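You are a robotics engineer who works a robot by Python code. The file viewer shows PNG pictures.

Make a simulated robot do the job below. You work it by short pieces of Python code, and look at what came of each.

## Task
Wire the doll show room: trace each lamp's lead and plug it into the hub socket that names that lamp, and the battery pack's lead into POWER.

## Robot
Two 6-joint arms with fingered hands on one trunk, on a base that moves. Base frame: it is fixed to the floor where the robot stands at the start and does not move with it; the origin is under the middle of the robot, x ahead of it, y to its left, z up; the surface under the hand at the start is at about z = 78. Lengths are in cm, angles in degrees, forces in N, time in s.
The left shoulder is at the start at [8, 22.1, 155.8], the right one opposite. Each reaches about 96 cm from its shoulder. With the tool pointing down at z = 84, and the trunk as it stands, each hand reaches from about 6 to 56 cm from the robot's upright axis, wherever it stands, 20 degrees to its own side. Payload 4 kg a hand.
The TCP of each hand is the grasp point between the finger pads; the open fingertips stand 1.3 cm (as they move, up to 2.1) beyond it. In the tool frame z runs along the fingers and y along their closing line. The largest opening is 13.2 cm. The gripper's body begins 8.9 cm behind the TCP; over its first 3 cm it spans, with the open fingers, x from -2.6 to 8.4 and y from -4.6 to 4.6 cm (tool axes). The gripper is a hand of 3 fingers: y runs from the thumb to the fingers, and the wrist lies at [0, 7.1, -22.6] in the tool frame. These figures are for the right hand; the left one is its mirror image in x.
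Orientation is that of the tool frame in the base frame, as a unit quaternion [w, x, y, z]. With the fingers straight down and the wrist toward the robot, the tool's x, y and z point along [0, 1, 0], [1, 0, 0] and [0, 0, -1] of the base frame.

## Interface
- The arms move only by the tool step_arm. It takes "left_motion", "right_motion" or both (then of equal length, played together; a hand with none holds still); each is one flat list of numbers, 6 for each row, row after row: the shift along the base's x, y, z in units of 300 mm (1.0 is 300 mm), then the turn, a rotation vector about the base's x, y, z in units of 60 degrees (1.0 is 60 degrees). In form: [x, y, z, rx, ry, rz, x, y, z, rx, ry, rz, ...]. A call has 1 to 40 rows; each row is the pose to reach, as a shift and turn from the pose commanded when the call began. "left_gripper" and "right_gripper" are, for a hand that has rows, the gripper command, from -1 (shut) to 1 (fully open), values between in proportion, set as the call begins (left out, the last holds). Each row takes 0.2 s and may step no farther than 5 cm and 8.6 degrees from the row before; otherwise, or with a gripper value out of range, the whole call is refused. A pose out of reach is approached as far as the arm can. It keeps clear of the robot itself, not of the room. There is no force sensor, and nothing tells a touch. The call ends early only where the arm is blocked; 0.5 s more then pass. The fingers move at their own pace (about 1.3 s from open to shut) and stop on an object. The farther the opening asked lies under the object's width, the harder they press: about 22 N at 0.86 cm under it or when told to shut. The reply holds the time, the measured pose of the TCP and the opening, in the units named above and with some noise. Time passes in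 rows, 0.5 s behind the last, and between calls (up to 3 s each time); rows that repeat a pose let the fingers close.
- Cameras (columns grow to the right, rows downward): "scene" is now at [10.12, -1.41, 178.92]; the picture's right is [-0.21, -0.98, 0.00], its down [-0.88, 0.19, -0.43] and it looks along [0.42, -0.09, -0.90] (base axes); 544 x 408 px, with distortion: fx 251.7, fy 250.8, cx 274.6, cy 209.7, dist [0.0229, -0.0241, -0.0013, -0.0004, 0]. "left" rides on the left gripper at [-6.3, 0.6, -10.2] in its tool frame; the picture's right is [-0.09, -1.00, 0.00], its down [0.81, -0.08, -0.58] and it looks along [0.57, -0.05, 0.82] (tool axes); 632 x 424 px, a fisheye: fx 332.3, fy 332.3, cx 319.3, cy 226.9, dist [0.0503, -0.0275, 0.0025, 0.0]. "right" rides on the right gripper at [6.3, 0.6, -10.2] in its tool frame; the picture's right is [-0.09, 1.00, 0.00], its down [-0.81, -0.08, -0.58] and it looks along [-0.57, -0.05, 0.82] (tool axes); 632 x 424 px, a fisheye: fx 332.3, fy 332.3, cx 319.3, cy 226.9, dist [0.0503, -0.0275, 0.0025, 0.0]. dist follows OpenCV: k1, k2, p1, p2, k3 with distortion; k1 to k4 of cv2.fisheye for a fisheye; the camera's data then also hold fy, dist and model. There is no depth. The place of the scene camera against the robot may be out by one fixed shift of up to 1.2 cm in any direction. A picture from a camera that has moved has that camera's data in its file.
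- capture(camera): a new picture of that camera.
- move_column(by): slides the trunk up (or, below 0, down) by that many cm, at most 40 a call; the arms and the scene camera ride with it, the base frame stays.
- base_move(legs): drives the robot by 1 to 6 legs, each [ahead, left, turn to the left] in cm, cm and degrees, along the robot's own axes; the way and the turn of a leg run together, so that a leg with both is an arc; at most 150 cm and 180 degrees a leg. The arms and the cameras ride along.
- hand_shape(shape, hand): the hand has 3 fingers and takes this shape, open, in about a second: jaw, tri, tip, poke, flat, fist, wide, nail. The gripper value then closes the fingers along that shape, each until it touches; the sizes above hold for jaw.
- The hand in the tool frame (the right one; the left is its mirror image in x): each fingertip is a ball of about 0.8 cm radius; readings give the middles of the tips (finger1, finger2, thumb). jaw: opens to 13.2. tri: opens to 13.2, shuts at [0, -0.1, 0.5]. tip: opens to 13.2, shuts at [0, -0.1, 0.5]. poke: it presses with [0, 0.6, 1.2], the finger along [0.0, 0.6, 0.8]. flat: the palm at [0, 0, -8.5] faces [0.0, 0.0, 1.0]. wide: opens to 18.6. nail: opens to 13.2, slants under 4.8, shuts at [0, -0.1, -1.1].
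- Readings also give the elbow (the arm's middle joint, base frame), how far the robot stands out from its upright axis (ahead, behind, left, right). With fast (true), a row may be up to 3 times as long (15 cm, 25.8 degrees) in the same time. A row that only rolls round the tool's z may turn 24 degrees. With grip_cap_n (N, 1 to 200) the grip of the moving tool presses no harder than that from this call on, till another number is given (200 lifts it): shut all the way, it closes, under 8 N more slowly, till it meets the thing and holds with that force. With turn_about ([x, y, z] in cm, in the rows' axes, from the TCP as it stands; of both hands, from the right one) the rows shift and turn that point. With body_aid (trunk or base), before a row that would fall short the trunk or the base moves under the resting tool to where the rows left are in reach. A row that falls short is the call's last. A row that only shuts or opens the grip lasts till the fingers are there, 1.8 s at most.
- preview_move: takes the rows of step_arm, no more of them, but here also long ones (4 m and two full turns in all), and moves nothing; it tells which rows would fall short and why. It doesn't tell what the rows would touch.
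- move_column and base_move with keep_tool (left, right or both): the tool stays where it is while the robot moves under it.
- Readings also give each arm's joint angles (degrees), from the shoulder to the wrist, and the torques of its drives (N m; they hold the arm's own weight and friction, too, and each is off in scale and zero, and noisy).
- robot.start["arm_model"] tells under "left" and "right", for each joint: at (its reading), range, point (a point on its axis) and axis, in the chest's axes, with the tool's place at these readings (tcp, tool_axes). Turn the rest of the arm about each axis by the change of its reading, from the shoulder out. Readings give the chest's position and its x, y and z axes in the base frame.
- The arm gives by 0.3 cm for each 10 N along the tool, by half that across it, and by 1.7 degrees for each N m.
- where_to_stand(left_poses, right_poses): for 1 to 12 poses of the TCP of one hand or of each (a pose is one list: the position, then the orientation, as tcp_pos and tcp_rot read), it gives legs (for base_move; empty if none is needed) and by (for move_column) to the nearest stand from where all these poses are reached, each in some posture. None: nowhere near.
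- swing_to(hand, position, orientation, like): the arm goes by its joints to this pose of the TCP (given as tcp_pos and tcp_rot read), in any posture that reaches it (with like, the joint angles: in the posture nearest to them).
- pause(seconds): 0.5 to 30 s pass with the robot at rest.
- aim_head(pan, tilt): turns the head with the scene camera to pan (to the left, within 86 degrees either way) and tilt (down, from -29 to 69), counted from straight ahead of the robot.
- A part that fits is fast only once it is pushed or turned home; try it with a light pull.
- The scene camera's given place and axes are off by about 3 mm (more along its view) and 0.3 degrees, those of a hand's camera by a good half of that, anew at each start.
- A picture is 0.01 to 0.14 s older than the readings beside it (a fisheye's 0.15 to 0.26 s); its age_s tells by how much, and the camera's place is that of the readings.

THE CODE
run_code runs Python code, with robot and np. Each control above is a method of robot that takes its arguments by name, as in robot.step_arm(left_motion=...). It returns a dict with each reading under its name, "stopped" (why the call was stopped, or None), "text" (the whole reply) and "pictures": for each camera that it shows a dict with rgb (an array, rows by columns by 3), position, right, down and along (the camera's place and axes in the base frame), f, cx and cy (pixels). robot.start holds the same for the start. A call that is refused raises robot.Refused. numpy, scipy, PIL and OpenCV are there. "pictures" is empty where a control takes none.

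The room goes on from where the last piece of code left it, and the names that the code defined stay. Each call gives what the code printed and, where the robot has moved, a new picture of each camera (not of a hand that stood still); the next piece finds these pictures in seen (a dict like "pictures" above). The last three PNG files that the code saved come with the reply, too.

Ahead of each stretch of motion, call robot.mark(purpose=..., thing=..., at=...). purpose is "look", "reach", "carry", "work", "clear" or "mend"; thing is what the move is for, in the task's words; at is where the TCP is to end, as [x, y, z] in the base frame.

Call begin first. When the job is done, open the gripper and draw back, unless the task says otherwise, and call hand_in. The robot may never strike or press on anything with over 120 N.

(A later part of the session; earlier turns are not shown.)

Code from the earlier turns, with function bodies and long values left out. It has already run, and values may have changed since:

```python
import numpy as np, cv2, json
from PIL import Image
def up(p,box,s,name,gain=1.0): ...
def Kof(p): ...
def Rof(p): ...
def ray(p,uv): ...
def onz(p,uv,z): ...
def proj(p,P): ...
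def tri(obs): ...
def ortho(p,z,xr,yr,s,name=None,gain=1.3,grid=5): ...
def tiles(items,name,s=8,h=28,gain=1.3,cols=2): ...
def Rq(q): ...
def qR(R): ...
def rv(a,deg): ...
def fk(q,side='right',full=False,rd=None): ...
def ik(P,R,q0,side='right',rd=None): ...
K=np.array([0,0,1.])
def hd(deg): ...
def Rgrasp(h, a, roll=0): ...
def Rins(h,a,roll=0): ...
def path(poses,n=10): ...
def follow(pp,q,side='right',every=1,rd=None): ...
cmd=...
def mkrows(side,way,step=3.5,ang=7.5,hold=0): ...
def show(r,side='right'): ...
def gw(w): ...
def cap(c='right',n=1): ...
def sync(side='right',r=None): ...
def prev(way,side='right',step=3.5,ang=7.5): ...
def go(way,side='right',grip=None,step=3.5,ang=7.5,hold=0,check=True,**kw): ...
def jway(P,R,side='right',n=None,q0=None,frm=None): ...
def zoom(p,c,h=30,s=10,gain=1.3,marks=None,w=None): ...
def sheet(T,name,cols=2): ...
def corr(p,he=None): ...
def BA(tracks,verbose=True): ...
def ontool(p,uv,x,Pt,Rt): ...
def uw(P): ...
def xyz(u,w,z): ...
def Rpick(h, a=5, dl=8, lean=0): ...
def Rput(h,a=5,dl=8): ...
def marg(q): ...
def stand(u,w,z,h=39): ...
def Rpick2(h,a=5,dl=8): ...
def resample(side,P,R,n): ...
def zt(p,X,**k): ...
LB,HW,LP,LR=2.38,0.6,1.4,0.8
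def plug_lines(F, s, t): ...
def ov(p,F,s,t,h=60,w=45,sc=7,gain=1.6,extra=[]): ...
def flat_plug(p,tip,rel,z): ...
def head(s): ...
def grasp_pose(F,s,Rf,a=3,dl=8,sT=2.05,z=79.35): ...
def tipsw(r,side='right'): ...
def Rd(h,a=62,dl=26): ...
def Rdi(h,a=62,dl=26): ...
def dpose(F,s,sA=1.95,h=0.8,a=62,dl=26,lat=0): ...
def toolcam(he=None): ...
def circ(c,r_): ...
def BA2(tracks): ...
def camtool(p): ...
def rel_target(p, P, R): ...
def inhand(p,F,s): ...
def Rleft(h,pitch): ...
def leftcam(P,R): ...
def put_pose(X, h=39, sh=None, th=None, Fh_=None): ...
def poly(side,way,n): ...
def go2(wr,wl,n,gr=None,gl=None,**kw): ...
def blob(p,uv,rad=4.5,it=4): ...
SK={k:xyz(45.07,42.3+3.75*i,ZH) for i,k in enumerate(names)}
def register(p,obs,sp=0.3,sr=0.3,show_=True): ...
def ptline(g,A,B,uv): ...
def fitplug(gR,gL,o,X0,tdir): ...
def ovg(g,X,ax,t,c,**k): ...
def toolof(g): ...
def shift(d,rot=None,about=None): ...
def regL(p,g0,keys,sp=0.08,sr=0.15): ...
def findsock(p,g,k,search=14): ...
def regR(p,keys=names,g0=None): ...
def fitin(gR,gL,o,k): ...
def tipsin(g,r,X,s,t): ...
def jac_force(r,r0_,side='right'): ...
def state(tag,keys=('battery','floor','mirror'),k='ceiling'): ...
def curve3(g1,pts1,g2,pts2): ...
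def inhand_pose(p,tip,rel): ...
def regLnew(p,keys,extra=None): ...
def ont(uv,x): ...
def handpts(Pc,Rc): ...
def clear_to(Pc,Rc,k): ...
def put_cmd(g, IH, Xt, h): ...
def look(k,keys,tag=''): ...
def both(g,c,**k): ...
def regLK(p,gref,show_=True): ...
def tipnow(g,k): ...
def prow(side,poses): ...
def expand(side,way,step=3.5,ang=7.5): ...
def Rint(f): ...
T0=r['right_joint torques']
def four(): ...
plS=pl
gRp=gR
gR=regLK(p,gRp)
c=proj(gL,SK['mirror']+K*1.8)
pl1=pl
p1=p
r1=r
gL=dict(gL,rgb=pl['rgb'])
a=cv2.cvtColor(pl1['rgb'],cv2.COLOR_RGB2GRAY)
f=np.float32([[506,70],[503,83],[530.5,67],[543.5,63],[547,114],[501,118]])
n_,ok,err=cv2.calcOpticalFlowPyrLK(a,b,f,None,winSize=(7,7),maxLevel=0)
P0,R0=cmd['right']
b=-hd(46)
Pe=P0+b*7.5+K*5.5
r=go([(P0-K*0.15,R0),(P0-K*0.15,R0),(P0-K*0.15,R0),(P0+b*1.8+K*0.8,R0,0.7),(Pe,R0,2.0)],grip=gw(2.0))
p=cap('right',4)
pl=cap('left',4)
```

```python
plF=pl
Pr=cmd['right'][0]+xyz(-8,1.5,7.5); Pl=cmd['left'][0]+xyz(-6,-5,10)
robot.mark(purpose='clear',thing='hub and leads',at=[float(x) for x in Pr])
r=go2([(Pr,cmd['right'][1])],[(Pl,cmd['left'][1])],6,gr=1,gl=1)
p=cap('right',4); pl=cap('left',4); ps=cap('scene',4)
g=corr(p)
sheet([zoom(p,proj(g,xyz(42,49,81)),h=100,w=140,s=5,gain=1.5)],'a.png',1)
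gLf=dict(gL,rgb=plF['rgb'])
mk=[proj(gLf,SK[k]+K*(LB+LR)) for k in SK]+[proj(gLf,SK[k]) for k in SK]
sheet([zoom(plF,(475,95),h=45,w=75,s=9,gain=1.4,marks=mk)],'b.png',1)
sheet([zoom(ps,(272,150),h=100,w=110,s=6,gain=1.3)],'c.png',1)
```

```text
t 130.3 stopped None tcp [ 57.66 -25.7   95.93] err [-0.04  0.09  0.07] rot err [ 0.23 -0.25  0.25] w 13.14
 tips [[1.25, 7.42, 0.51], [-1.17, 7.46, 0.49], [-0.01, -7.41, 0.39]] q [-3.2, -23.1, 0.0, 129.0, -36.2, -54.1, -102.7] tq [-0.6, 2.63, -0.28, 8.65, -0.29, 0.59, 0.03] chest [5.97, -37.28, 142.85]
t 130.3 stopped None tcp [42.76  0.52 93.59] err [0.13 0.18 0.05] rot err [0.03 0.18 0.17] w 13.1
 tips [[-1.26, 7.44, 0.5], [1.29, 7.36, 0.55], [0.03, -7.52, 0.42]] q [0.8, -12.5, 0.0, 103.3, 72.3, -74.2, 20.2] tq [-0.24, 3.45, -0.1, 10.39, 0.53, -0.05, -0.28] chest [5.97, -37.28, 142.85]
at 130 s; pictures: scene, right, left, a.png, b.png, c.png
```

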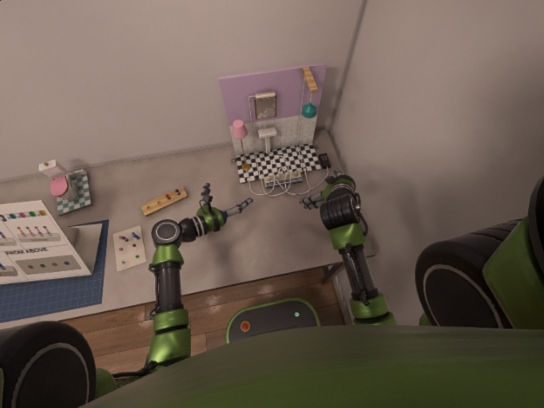

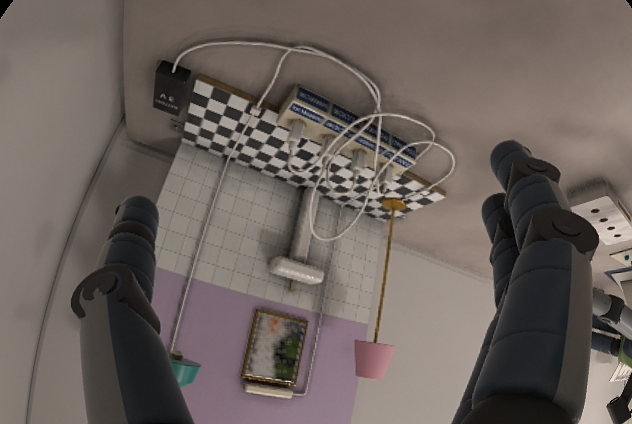

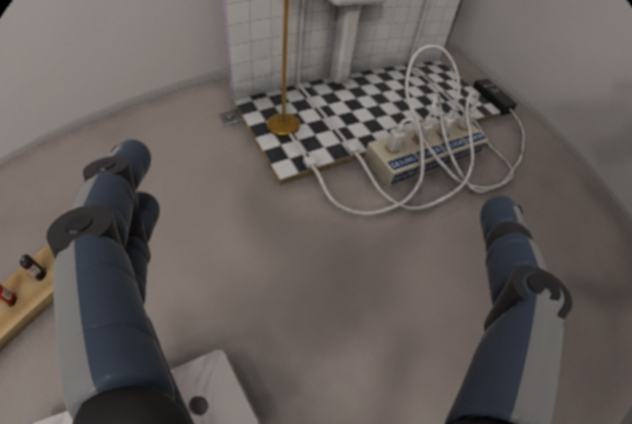

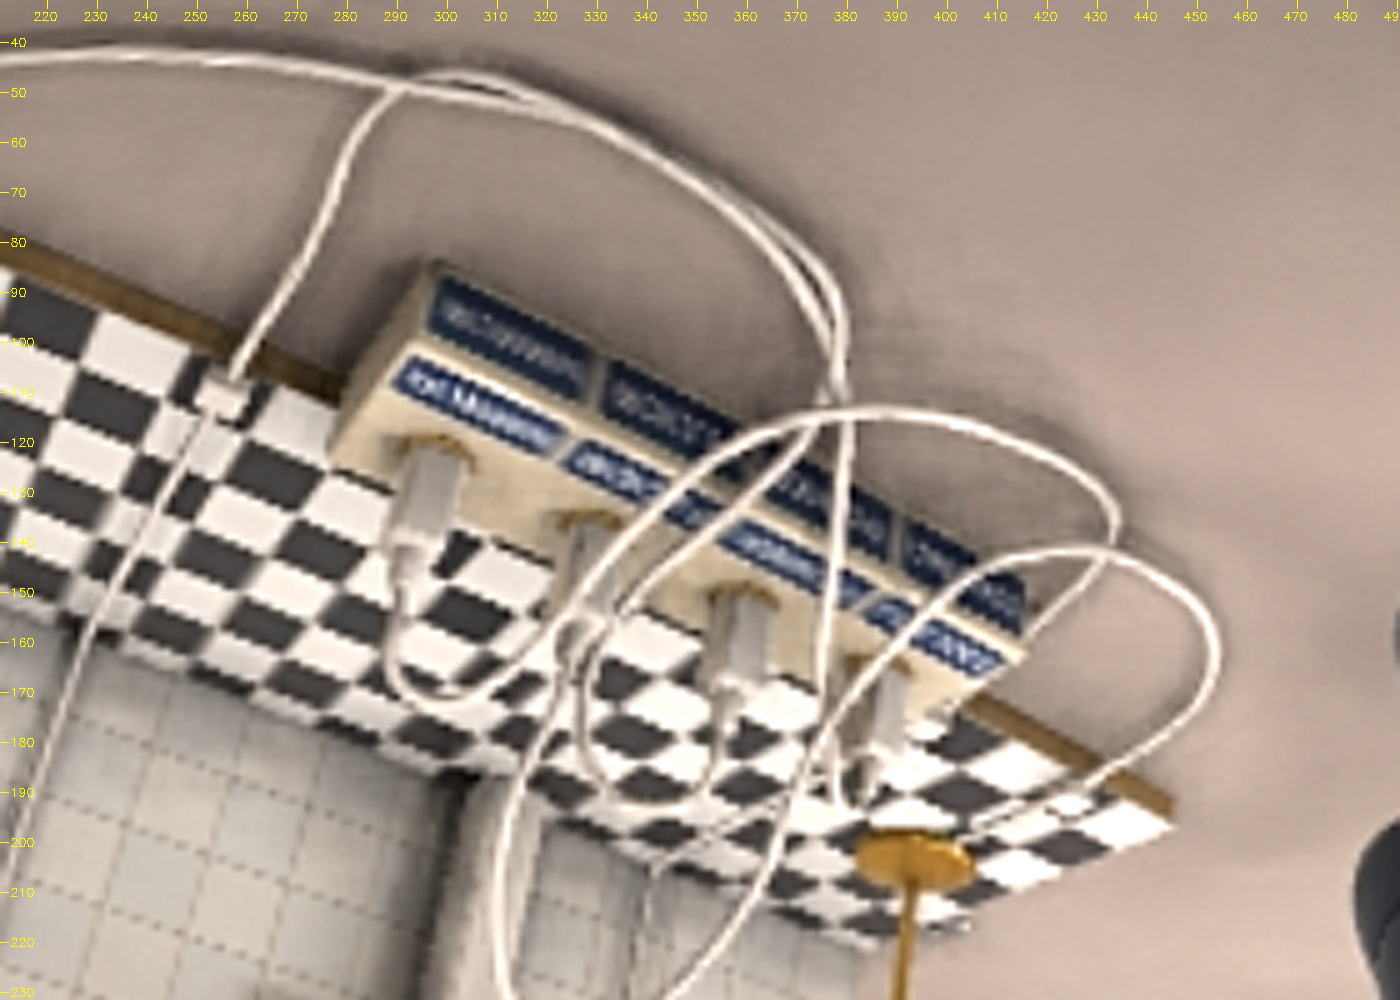

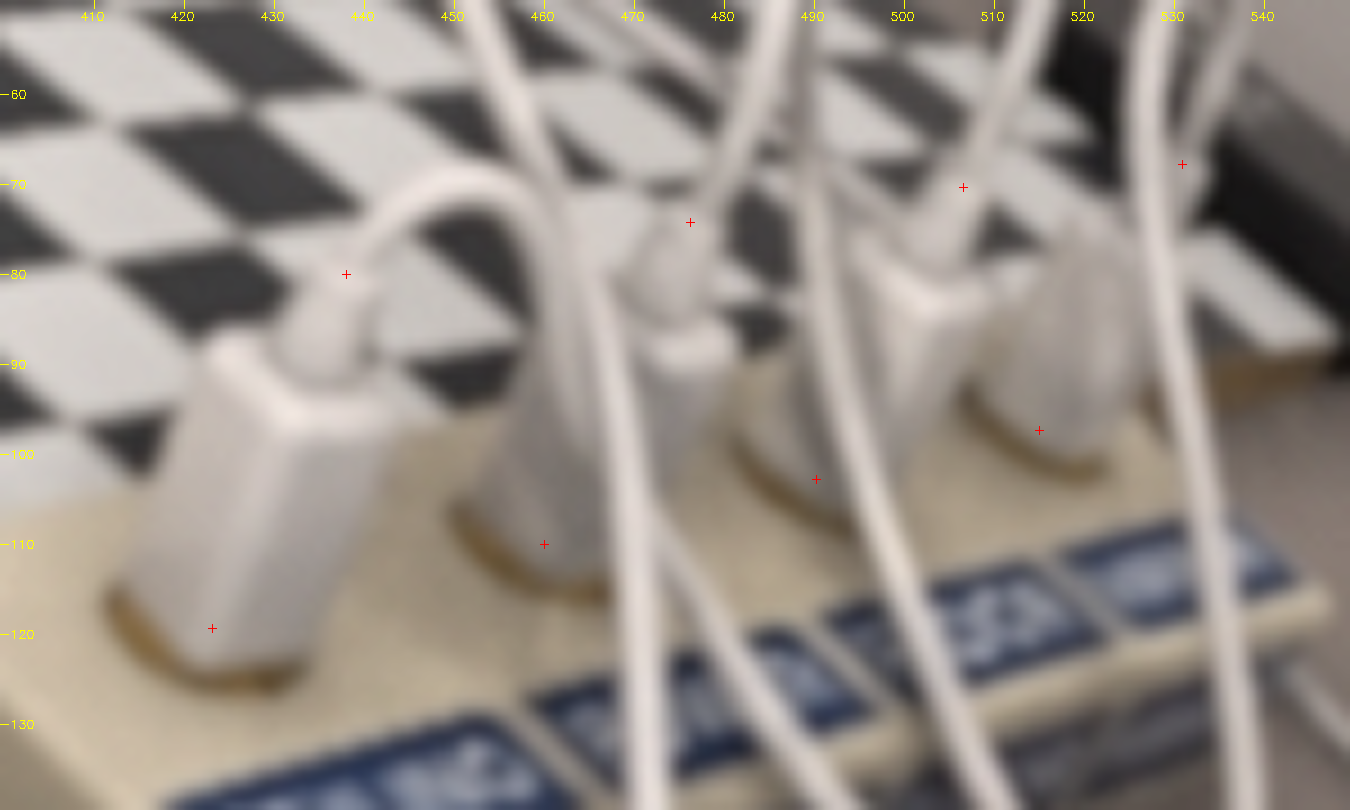

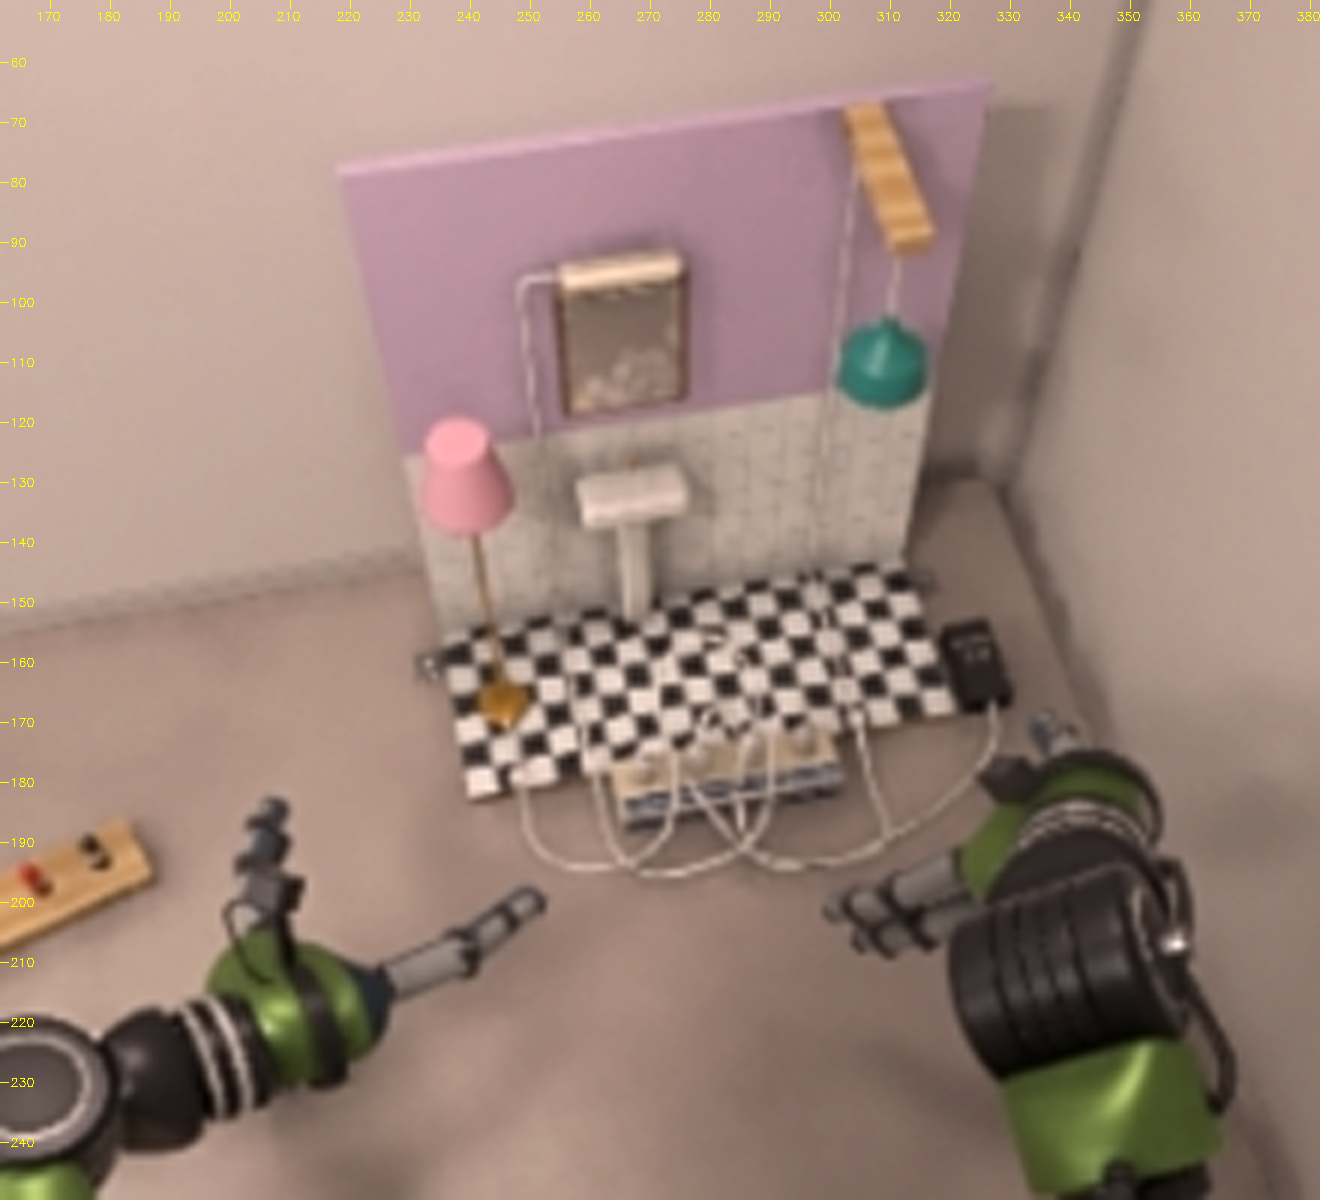

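Request:
hand_in()

```text
Handed in.
```

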